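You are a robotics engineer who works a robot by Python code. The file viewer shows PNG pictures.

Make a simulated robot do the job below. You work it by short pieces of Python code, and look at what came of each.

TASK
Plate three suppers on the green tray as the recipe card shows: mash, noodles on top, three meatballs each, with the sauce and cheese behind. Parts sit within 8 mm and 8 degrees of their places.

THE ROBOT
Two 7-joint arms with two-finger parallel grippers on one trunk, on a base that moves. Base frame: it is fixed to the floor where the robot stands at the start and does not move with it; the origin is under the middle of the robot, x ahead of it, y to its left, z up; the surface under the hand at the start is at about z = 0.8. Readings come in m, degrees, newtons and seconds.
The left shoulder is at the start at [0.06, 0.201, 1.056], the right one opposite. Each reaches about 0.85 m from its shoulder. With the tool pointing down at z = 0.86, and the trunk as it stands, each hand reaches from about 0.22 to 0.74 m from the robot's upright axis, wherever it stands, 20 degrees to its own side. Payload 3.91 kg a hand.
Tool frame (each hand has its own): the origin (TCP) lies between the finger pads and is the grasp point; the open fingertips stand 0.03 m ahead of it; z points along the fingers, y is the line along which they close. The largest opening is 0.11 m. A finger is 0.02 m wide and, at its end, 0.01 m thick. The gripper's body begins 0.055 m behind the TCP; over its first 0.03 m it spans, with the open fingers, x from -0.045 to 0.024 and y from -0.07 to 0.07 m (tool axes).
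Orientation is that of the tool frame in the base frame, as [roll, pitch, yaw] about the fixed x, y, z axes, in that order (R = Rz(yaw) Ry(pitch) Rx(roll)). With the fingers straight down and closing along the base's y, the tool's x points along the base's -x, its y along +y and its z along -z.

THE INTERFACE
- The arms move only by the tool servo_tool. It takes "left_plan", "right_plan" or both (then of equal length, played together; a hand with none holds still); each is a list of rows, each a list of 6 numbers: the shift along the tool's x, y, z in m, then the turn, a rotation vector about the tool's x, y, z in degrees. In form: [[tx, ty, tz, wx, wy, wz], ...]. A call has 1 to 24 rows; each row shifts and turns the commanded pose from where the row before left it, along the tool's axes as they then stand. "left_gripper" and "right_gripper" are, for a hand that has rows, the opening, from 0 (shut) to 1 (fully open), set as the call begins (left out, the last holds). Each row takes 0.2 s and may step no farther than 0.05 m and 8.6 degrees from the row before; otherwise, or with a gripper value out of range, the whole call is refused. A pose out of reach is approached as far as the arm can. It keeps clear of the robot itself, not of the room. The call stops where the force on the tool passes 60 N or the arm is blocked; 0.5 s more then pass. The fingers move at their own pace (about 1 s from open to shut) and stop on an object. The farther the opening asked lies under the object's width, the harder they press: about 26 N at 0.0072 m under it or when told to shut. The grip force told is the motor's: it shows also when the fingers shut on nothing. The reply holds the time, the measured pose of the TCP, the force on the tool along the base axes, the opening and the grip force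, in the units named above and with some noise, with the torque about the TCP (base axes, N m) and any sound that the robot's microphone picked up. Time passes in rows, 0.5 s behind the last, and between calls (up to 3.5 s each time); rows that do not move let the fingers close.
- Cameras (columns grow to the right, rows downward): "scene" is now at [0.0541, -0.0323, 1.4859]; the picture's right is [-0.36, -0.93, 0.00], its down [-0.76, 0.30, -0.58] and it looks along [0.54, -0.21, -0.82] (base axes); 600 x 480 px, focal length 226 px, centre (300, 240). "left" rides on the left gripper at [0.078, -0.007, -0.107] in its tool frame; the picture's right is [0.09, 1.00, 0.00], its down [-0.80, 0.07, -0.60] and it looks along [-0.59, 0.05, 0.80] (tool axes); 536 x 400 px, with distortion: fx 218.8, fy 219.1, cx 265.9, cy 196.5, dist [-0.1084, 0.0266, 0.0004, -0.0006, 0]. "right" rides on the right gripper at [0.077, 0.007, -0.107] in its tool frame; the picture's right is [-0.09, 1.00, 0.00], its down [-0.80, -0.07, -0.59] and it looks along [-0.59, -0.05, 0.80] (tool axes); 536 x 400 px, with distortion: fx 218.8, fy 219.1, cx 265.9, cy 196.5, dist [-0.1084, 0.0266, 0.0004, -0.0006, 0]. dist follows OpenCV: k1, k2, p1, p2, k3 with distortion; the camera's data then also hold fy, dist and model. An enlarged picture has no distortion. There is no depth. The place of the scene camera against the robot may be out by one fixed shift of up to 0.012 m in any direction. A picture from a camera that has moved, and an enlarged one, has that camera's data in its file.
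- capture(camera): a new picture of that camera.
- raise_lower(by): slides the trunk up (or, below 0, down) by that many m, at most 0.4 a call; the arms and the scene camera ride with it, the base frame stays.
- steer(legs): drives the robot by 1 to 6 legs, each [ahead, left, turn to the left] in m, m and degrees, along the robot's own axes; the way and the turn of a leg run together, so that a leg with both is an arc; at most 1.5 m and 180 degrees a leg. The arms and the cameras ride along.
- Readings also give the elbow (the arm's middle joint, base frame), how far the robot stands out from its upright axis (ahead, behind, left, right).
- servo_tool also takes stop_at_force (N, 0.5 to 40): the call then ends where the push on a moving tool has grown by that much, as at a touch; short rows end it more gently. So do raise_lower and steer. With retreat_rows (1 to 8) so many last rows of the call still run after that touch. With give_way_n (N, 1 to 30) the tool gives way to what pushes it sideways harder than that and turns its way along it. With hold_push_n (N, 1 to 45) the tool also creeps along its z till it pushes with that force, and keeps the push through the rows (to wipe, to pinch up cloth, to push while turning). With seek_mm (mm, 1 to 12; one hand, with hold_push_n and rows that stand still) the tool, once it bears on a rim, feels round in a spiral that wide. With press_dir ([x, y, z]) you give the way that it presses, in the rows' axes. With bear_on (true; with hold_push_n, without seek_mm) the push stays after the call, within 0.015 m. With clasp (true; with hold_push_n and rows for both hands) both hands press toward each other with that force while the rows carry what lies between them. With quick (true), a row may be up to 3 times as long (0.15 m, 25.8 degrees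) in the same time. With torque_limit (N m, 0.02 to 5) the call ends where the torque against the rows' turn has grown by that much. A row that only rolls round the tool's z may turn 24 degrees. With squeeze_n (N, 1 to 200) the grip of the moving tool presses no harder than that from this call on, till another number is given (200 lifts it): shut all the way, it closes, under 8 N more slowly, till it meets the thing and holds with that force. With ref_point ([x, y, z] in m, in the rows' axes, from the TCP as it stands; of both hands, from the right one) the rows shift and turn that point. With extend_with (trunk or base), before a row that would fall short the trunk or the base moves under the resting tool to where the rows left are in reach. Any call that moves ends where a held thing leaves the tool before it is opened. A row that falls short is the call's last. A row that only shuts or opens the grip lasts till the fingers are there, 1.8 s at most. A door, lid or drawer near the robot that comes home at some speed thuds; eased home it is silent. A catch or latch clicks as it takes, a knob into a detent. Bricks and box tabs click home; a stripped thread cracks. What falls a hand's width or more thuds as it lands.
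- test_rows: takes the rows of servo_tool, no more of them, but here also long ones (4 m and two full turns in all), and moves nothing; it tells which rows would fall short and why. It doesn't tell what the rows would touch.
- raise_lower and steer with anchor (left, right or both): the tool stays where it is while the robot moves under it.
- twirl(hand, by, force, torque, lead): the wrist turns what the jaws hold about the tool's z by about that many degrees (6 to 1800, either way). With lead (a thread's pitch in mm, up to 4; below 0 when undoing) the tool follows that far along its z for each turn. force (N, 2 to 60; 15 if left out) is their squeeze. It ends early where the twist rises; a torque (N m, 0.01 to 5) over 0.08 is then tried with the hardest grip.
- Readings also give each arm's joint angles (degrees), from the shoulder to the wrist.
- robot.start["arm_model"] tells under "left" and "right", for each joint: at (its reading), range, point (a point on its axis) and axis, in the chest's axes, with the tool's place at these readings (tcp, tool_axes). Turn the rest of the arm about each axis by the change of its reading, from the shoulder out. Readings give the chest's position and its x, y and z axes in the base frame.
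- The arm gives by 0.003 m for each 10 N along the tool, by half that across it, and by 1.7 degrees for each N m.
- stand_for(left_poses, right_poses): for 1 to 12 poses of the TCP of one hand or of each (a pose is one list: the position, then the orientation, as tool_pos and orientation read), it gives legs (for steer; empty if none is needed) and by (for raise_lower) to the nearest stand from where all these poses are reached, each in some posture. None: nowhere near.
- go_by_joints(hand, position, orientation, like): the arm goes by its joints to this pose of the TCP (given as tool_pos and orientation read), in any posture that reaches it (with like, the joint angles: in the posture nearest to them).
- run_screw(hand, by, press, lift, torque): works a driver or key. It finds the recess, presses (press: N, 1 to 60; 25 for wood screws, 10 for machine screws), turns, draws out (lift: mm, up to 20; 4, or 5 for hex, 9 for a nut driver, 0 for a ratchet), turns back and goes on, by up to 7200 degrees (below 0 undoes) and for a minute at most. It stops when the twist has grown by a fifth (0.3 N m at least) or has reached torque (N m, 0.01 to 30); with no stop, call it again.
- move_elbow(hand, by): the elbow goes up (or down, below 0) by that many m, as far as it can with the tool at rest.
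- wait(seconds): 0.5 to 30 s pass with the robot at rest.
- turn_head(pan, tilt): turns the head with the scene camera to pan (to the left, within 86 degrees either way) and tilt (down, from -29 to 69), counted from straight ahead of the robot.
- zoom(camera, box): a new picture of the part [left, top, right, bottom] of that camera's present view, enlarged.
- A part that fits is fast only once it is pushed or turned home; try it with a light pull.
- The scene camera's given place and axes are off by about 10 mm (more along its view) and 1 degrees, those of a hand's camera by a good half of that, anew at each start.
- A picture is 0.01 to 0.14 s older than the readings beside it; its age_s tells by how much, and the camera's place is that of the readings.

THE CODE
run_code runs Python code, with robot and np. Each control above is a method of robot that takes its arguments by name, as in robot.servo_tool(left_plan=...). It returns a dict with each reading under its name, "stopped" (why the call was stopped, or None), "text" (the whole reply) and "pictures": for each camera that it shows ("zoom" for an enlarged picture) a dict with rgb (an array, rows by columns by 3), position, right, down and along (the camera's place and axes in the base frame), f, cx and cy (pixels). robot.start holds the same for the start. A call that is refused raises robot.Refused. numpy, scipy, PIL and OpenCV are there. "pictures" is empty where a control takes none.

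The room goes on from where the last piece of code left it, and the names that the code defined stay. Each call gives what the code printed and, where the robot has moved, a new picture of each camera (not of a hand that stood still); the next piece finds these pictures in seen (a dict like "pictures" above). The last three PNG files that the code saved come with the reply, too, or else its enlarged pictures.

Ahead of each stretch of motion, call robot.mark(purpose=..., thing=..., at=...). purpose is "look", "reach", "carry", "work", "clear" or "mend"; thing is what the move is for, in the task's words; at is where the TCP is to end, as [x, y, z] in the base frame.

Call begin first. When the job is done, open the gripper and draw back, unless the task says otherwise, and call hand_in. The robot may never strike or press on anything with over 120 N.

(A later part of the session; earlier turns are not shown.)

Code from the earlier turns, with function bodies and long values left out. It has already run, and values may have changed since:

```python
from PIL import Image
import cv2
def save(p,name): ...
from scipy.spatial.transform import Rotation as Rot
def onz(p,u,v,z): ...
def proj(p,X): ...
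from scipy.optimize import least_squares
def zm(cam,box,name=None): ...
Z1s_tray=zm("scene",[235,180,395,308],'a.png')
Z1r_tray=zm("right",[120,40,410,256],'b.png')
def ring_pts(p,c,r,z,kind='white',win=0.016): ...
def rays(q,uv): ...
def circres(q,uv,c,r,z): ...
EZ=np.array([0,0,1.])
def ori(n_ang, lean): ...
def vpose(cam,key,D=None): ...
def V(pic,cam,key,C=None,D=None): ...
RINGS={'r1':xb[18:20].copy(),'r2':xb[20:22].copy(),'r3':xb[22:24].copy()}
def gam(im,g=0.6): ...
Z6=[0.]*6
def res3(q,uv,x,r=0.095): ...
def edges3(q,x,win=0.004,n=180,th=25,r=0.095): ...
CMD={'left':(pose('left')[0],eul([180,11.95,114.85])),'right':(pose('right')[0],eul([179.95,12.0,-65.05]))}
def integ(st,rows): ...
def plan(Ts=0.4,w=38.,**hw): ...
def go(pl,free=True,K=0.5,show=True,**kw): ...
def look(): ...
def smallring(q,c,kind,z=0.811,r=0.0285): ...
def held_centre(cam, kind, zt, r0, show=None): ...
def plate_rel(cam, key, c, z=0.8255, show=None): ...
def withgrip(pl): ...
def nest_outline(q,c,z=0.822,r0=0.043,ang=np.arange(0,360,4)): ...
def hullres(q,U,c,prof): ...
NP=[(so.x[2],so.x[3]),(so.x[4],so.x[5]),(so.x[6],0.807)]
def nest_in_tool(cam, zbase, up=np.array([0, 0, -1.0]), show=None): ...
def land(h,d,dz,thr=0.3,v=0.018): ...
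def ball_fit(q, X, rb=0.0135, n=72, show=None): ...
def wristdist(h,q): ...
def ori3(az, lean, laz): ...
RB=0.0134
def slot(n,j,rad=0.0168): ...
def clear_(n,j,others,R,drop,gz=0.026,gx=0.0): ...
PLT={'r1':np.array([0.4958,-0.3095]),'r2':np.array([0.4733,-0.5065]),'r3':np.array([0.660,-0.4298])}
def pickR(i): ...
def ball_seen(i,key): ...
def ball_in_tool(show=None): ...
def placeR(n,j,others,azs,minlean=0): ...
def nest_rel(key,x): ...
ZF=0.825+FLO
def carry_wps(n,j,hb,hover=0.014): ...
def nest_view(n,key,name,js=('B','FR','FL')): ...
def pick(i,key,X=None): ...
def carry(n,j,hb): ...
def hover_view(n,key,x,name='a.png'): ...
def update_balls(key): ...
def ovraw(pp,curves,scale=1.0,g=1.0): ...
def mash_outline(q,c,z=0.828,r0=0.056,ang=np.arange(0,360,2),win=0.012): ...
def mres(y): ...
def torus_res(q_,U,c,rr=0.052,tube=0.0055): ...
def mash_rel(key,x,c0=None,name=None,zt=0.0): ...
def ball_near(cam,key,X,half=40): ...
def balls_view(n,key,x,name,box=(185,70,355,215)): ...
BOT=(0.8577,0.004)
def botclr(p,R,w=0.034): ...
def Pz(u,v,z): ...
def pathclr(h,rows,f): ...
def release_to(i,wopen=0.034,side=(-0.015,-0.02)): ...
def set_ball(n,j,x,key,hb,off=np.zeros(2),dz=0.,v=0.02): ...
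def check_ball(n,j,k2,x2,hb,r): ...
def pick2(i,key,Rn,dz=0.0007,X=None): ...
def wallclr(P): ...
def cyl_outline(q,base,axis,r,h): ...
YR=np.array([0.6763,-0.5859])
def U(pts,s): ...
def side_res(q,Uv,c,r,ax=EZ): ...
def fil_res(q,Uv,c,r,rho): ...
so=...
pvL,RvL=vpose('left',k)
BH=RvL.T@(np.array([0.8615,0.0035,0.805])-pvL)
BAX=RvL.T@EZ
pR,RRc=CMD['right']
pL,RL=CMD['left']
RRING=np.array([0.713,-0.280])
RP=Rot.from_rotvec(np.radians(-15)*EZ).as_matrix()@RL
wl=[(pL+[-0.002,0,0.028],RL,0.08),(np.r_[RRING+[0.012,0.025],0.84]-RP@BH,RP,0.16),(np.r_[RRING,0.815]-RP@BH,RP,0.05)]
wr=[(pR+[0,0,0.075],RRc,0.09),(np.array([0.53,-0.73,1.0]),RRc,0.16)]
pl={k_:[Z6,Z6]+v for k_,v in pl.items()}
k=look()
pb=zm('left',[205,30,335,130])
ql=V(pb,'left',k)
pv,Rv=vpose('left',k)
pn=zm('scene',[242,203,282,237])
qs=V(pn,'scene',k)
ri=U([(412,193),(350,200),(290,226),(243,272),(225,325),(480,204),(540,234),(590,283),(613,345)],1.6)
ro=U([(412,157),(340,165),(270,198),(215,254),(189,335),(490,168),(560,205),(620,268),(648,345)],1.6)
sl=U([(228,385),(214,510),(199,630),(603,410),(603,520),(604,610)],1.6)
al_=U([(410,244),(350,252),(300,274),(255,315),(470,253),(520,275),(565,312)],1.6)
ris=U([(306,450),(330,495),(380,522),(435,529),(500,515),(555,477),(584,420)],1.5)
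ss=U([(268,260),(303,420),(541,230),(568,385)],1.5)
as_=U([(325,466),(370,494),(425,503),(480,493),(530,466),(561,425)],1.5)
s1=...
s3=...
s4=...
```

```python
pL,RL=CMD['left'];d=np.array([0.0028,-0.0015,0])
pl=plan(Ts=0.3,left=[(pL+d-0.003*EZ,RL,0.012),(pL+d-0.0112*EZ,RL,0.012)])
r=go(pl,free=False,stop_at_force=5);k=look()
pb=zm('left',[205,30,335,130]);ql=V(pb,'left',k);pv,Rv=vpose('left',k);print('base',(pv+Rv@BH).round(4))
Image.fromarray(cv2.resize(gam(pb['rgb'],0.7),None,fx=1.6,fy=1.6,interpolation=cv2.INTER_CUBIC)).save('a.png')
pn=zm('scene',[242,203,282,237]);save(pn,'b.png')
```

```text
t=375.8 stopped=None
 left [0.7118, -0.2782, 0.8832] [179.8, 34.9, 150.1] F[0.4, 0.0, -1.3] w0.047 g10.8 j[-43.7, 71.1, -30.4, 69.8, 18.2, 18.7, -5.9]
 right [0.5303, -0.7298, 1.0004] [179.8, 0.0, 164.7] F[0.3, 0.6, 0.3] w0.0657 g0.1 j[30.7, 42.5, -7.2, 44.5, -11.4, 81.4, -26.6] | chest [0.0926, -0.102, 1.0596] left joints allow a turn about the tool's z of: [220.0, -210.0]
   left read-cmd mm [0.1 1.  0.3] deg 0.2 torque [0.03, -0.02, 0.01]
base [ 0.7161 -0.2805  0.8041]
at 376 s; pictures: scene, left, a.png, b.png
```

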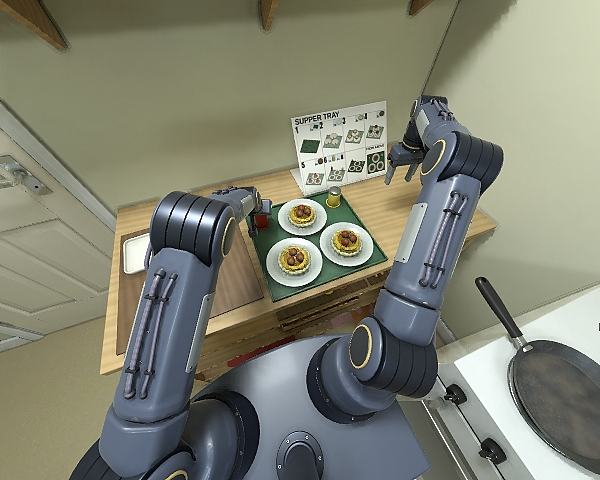

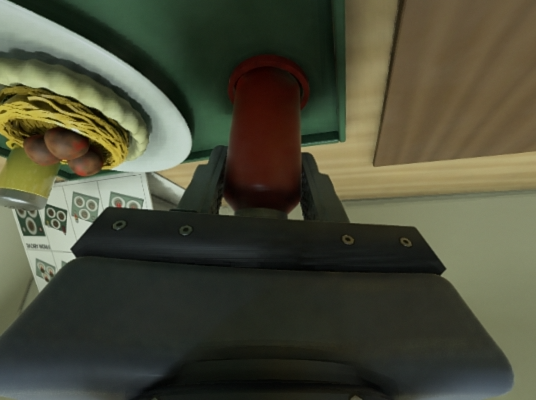

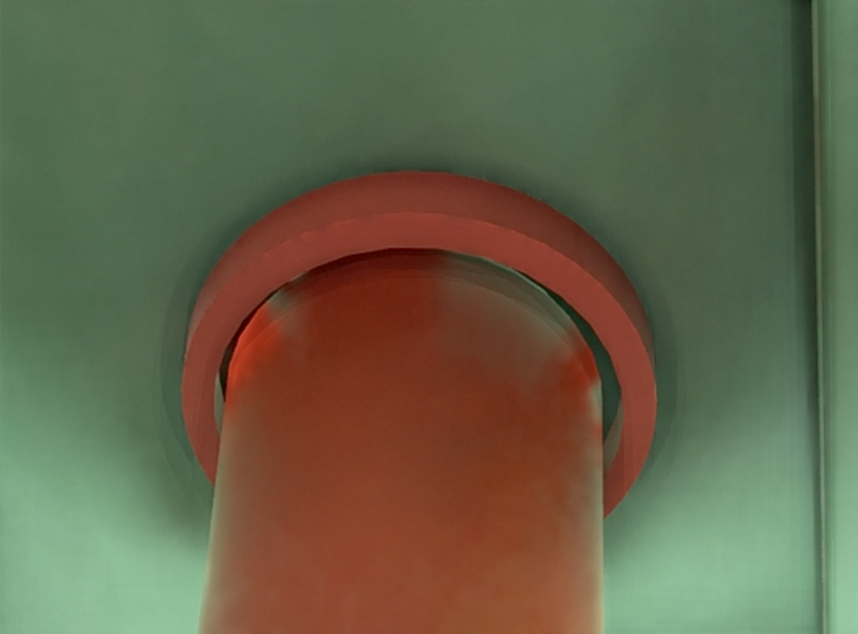

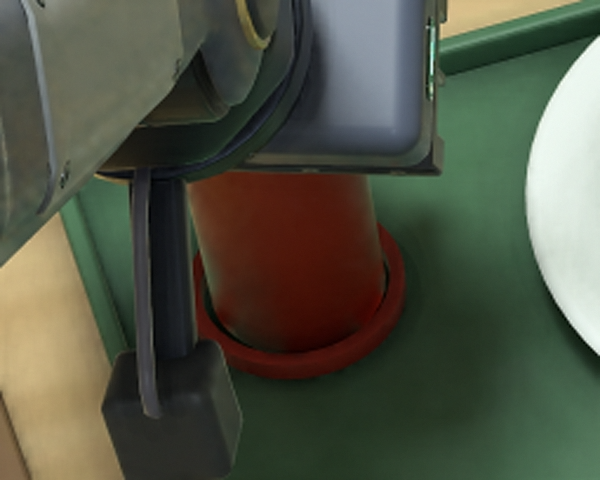

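```python
pL,RL=CMD['left']
r=go(plan(Ts=0.3,left=[(pL-0.0032*EZ,RL,0.008)]),free=False)
save(zm('left',[205,30,335,130]),'a.png')
```

```text
t=376.8 stopped=None
 left [0.7097, -0.2796, 0.8821] [-180.0, 35.1, 150.2] F[-1.2, -0.6, 3.2] w0.047 g11.0 j[-43.6, 71.3, -30.2, 69.8, 18.3, 18.3, -5.9]
 right [0.5301, -0.7297, 1.0005] [179.8, 0.0, 164.7] F[0.0, -0.1, -0.8] w0.0657 g0.0 j[30.7, 42.6, -7.2, 44.4, -11.4, 81.4, -26.6] | chest [0.0923, -0.1018, 1.0597] left joints allow a turn about the tool's z of: [220.0, -210.0]
   left read-cmd mm [-2.  -0.4  2.4] deg 0.19 torque [-0.1, 0.05, -0.01]
at 377 s; pictures: scene, a.png
```

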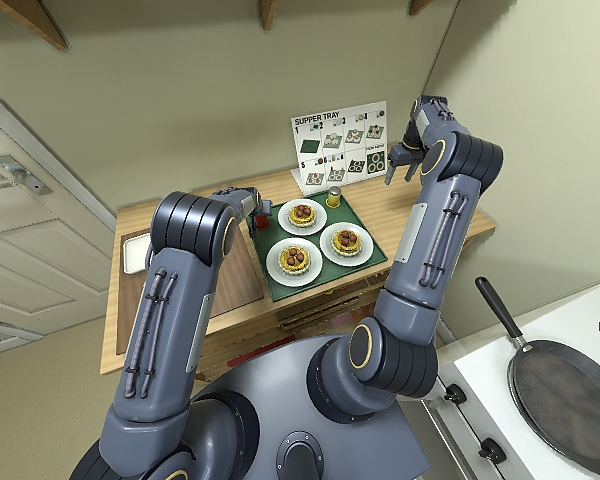

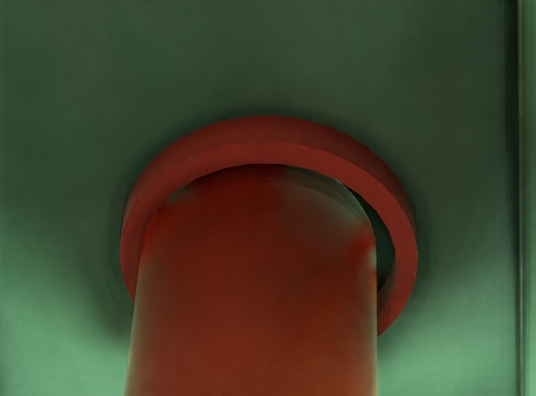

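```python
pL,RL=CMD['left'];Re=ori(165,25);pe=np.array([0.62,0.0,1.0])
wl=[(pL-0.03*RL[:,2],RL,0.06),(pL-0.095*RL[:,2],RL,0.12),(pe,Re,0.16)]
pl=plan(w=35,left=wl);pl={k_:[Z6,Z6]+v for k_,v in pl.items()}
BOT=(0.7145,-0.2810);print(len(pl['left_plan']),[round(botclr(*integ(CMD['left'],pl['left_plan'][:i+1]),0.076),3) for i in range(len(pl['left_plan']))],robot.test_rows(**pl)['text'][:200])
robot.mark(purpose="clear",thing="sauce bottle",at=[*map(float,pe)])
r=go(pl,left_gripper=0.076/0.11);k=look()
pt=zm('scene',[238,182,394,306]);Image.fromarray(cv2.resize(pt['rgb'],None,fx=1.8,fy=1.8,interpolation=cv2.INTER_CUBIC)).save('a.png')
save(zm('scene',[238,194,284,236]),'b.png')
ims=[nest_view(n,k,None) for n in('r1','r2','r3')];Image.fromarray(np.concatenate(ims,1)).save('c.png')
```

```text
18 [0.005, 0.005, 0.008, 0.014, 0.014, 0.014, 0.02, 0.027, 0.037, 0.05, 0.068, 0.091, 0.118, 0.145, 0.174, 0.203, 0.225, 0.232] every row is in reach
t=382.0 stopped=None
 left [0.6205, 0.0013, 0.9991] [-179.9, 25.0, 165.2] F[0.3, 0.4, 0.1] w0.0763 g0.0 j[-46.7, 30.8, -47.7, 106.7, 9.3, 27.7, -11.7]
 right [0.5302, -0.7298, 1.0004] [179.8, 0.0, 164.7] F[0.6, 0.1, 0.2] w0.0657 g0.1 j[30.7, 42.8, -7.2, 44.0, -11.3, 81.6, -26.7] | chest [0.0925, -0.102, 1.0587] left joints allow a turn about the tool's z of: [200.0, -230.0]
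   left read-cmd mm [ 0.5  1.3 -0.9] deg 0.18 torque [-0.04, -0.01, -0.01]
at 382 s; pictures: scene, left, a.png, b.png, c.png
```

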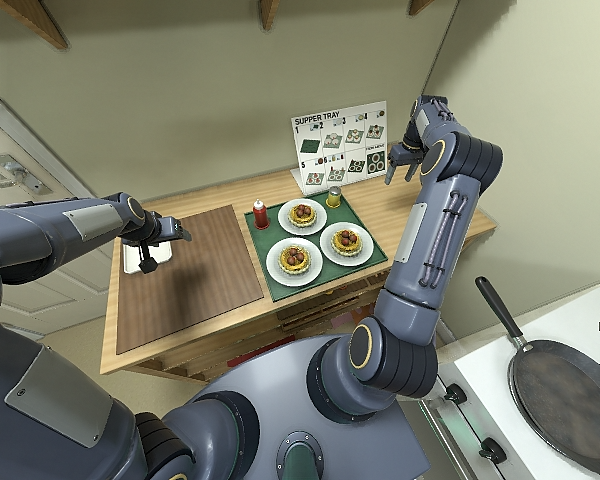

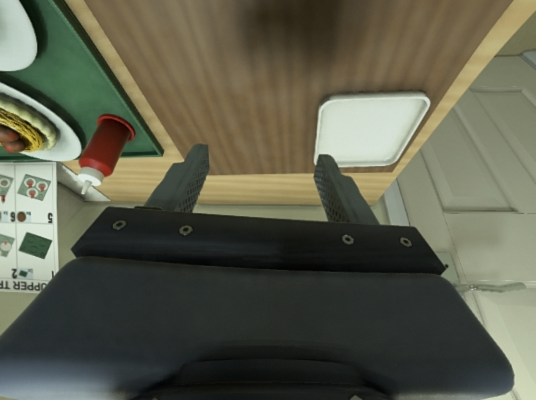

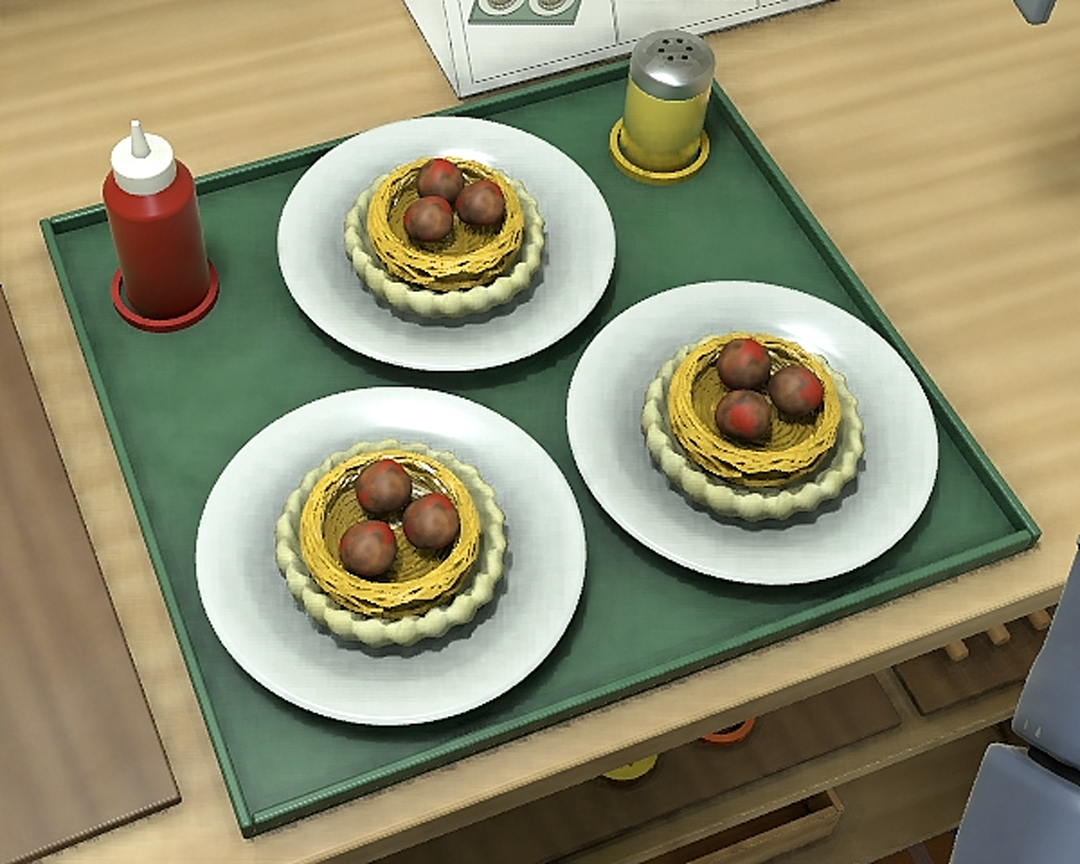

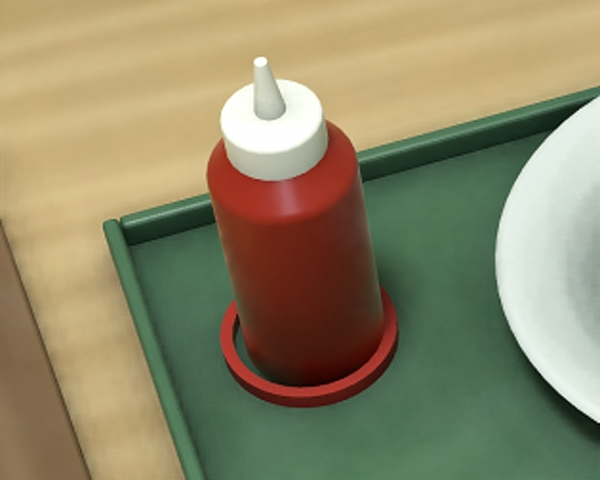

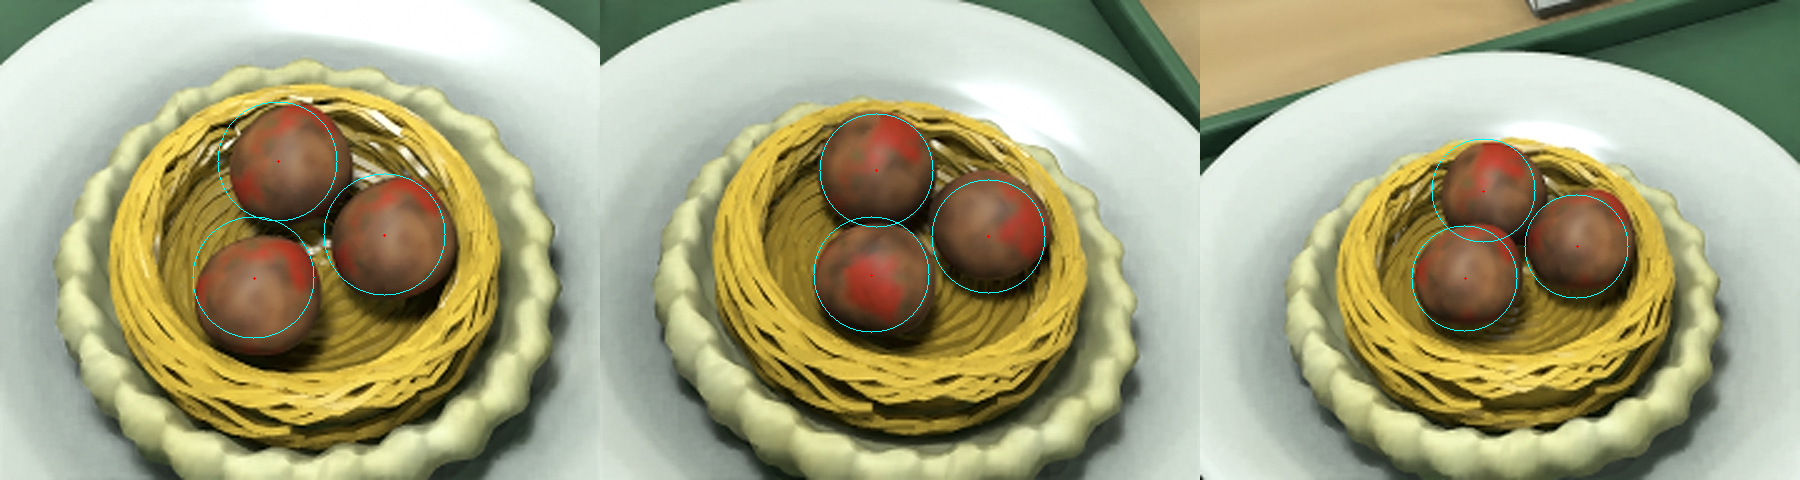

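```python
q0=V(robot.capture(camera='scene')['pictures']['scene'],'scene',k)
BP={'r1':{'B':(292,162),'FR':(394,237),'FL':(258,295)},'r2':{'B':(277,168),'FR':(391,226),'FL':(275,277)},'r3':{'B':(293,190),'FR':(380,240),'FL':(269,277)}}
for n in('r1','r2','r3'):
    u,v=proj(q0,np.r_[PLT[n],0.845])[0];pp=zm('scene',[u-35,v-28,u+35,v+28]);q=V(pp,'scene',k)
    uu=edges3(q,np.r_[PLT[n],0.825,0,0],0.006,th=40);c=least_squares(lambda y:res3(q,uu,np.r_[y,0.825,0,0]),PLT[n],loss='cauchy',f_scale=0.0004).x
    Um=mash_outline(q,c,z=0.826);cm=least_squares(lambda y:torus_res(q,Um,np.r_[y,0.825]),c,loss='cauchy',f_scale=0.001,x_scale=1e-3).x
    q2=dict(q);q2['position']=q['position']-(0.826-0.805)*EZ;Un=nest_outline(q2,c);cn=least_squares(lambda y:hullres(q2,Un,y,NP),c,loss='cauchy',f_scale=0.0005).x
    pp=zm('scene',[u-20,v-16,u+20,v+16]);qb=V(pp,'scene',k)
    bl={j:((onz(qb,*BP[n][j],ZF+RB)[:2]-(c+slot(n,j,0.0175)-PLT[n]))*1000).round(1).tolist() for j in BP[n]}
    print(n,'plate',((c-PLT[n])*1000).round(1),'mash',((cm-c)*1000).round(1),'nest',((cn-c)*1000).round(1),'balls',bl)
print('rings',RINGS)
pp=zm('scene',[238,194,284,236]);q=V(pp,'scene',k);pl_=zm('left',[55,100,165,210]);ql=V(pl_,'left',k);save(pl_,'b.png')
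rr=smallring(q,(0.714,-0.281),'red',z=0.808);print('red ring',rr,'nozzle tip',onz(q,261,61,0.9353).round(4))
pp=zm('scene',[313,178,357,213]);q=V(pp,'scene',k);print('yellow ring',smallring(q,YR,'yellow',z=0.808));save(pp,'c.png')
pc=zm('scene',[360,148,392,180]);Image.fromarray(cv2.resize(pc['rgb'],None,fx=1.6,fy=1.6,interpolation=cv2.INTER_CUBIC)).save('a.png')
```

```text
r1 plate [-0.1 -0.1] mash [ 2.2 -1.8] nest [-0.9  1. ] balls {'B': [-1.7, -2.7], 'FR': [-1.5, -1.6], 'FL': [-4.3, 1.1]}
r2 plate [-0.7 -0.3] mash [-0.7 -0.5] nest [0.1 1.6] balls {'B': [0.5, -0.5], 'FR': [2.1, -2.4], 'FL': [-0.9, -0.3]}
r3 plate [-1.1  0.3] mash [1.1 0.2] nest [-2.   2.2] balls {'B': [-0.9, -2.4], 'FR': [1.4, -1.8], 'FL': [-0.2, -1.1]}
rings {'r1': array([ 0.49593573, -0.30538972]), 'r2': array([ 0.47140204, -0.5032471 ]), 'r3': array([ 0.65765052, -0.42589824])}
red ring (array([ 0.7142, -0.2792,  0.0278]), 38) nozzle tip [ 0.7109 -0.2806  0.9353]
yellow ring (array([ 0.6772, -0.5869,  0.0279]), 39)
at 382 s; pictures: b.png, c.png, a.png
```

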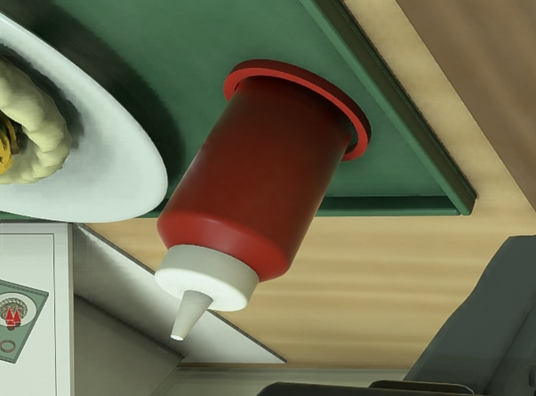

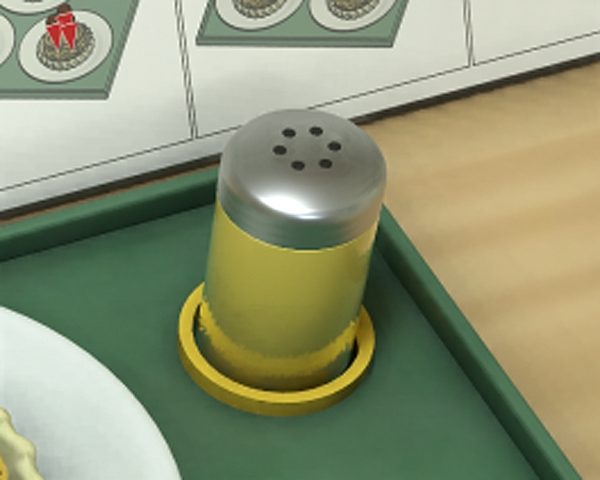

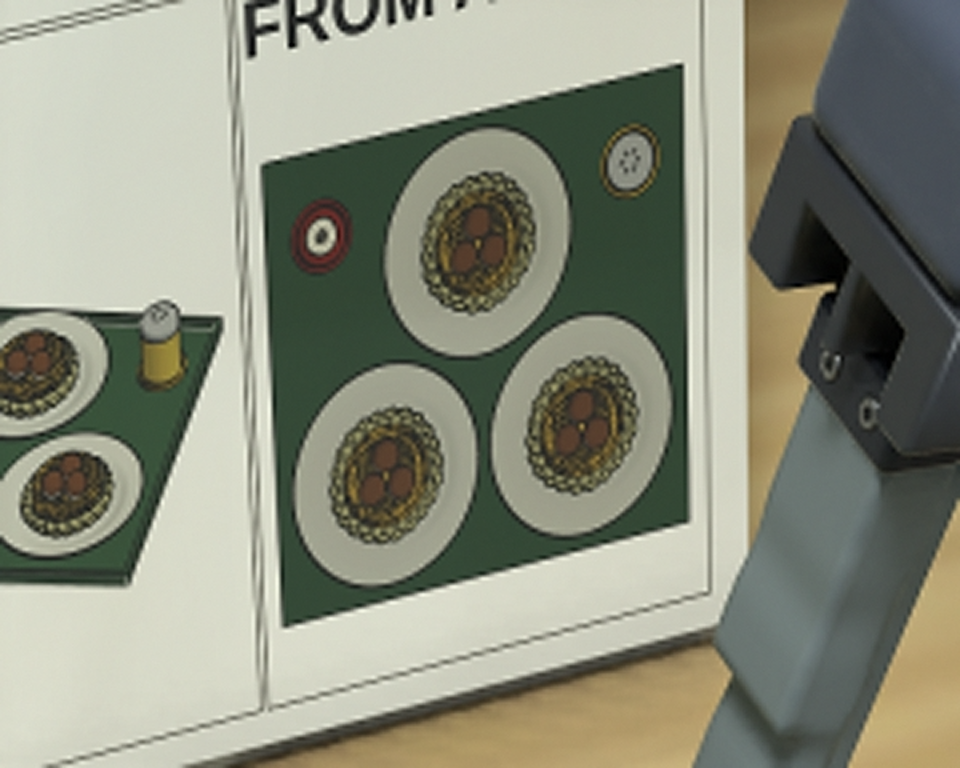

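```python
q1_=V(Z1s_tray,'scene',1)
red0=smallring(q1_,(0.713,-0.279),'red',z=0.808)[0][:2];yel0=smallring(q1_,(0.676,-0.585),'yellow',z=0.808)[0][:2]
red1=np.array([0.7142,-0.2792]);yel1=np.array([0.6772,-0.5869])
def tf(P,a,b):
    e=(a-b)/np.linalg.norm(a-b);m=(a+b)/2;return np.array([(P-m)@[e[1],-e[0]],(P-m)@e])
now={'r1':PLT['r1']+[-1e-4,-1e-4],'r2':PLT['r2']+[-7e-4,-3e-4],'r3':PLT['r3']+[-11e-4,3e-4]}
for n in now:
    for r0 in (0.05,0.06,0.07):
        u=ring_pts(q1_,PLT[n],r0,0.8035,'white')
        if len(u)>30:
            so=least_squares(lambda y:circres(q1_,u,y[:2],y[2],0.8035),[*PLT[n],r0],loss='cauchy',f_scale=0.0005)
            print(n,'ring',so.x.round(4),len(u),'plate minus ring, mm',((tf(now[n],red1,yel1)-tf(so.x[:2],red0,yel0))*1000).round(1));break
print('tray shift mm',((red1-red0)*1000).round(1),((yel1-yel0)*1000).round(1))
save(robot.capture(camera='scene')['pictures']['scene'],'a.png');save(Z1s_tray,'b.png')
```

```text
r1 ring [ 0.498  -0.3063  0.06  ] 59 plate minus ring, mm [  2.8 -29.9]
r2 ring [ 0.4732 -0.5054  0.06  ] 60 plate minus ring, mm [ 31.8 -29.8]
r3 ring [ 0.6604 -0.4272  0.0598] 40 plate minus ring, mm [19.  -5.6]
tray shift mm [ 0.6 -2. ] [-42.   -2.2]
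at 382 s; pictures: a.png, b.png
```

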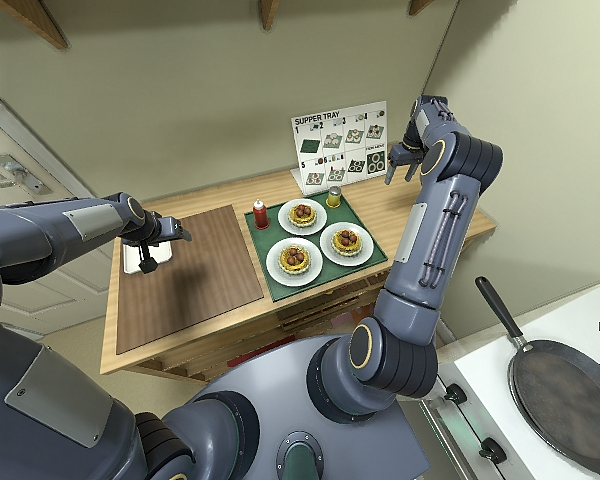

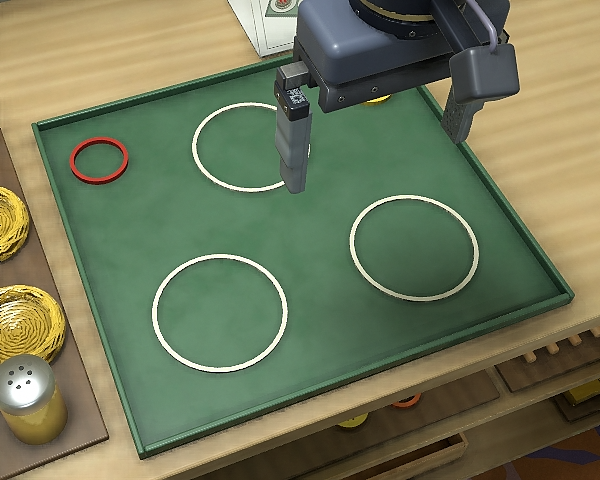

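```python
qn=V(pt,'scene',k)
A=np.array([onz(q1_,*uv,0.812)[:2] for uv in((35,124),(141,456),(572,296.5))]+[red0])
Bn=np.array([onz(qn,*uv,0.812)[:2] for uv in U([(45,221),(247,832),(1037,536)],1.8)]+[red1])
print(((Bn-A)*1000).round(1))
def rig(y,P): c,s=np.cos(y[2]),np.sin(y[2]);return (P-A.mean(0))@np.array([[c,s],[-s,c]])+A.mean(0)+y[:2]
so=least_squares(lambda y:(rig(y,A)-Bn).ravel(),[0,0,0]);print(so.x,(so.fun*1000).round(1))
W={'r1':(0.498,-0.3063),'r2':(0.4732,-0.5054),'r3':(0.6604,-0.4272)}
for n in W: print(n,'plate minus ring mm',((now[n]-rig(so.x,np.array([W[n]]))[0])*1000).round(1))
```

```text
[[ 0.9 -0.5]
 [-0.5 -3.3]
 [ 1.1 -3.3]
 [ 0.6 -2. ]]
[ 0.00053993 -0.00228271  0.00448939] [-0.7 -0.8  0.4  0.3  0.6  0.1 -0.3  0.4]
r1 plate minus ring mm [-2.8 -0.7]
r2 plate minus ring mm [-2.   1.3]
r3 plate minus ring mm [-2.5 -0.5]
at 382 s; pictures: none, as the robot has not moved
```

```python
qr1=V(Z1r_tray,'right',1)
for n in W:
    us=ring_pts(q1_,PLT[n],0.06,0.805,'white');ur=ring_pts(qr1,PLT[n],0.06,0.805,'white')
    if len(ur)<15: print(n,'hidden');continue
    s_=least_squares(lambda y:np.r_[circres(q1_,us,y[:2],y[3],y[2]),circres(qr1,ur,y[:2],y[3],y[2])],[*PLT[n],0.805,0.06],loss='cauchy',f_scale=0.0005,x_scale=1e-3)
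    print(n,len(ur),s_.x.round(4),np.median(np.abs(s_.fun)).round(5),'plate minus ring mm',((now[n]-rig(so.x,s_.x[None,:2])[0])*1000).round(1))
Image.fromarray(cv2.resize(Z1s_tray['rgb'][230:400,130:310],None,fx=4,fy=4,interpolation=cv2.INTER_CUBIC)).save('a.png')
```

```text
r1 60 [ 0.4959 -0.3054  0.8073  0.0597] 8e-05 plate minus ring mm [-0.7 -1.6]
r2 60 [ 0.4711 -0.503   0.8079  0.0596] 8e-05 plate minus ring mm [ 0.1 -1.1]
r3 60 [ 0.6579 -0.426   0.8068  0.0596] 9e-05 plate minus ring mm [ 0.  -1.7]
at 382 s; pictures: a.png
```

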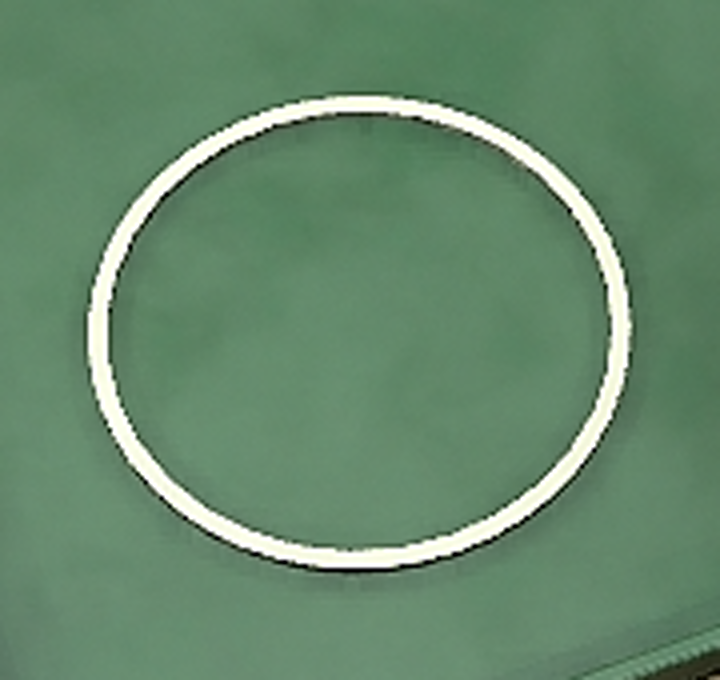

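Request:
hand_in()

```text
Handed in.
```

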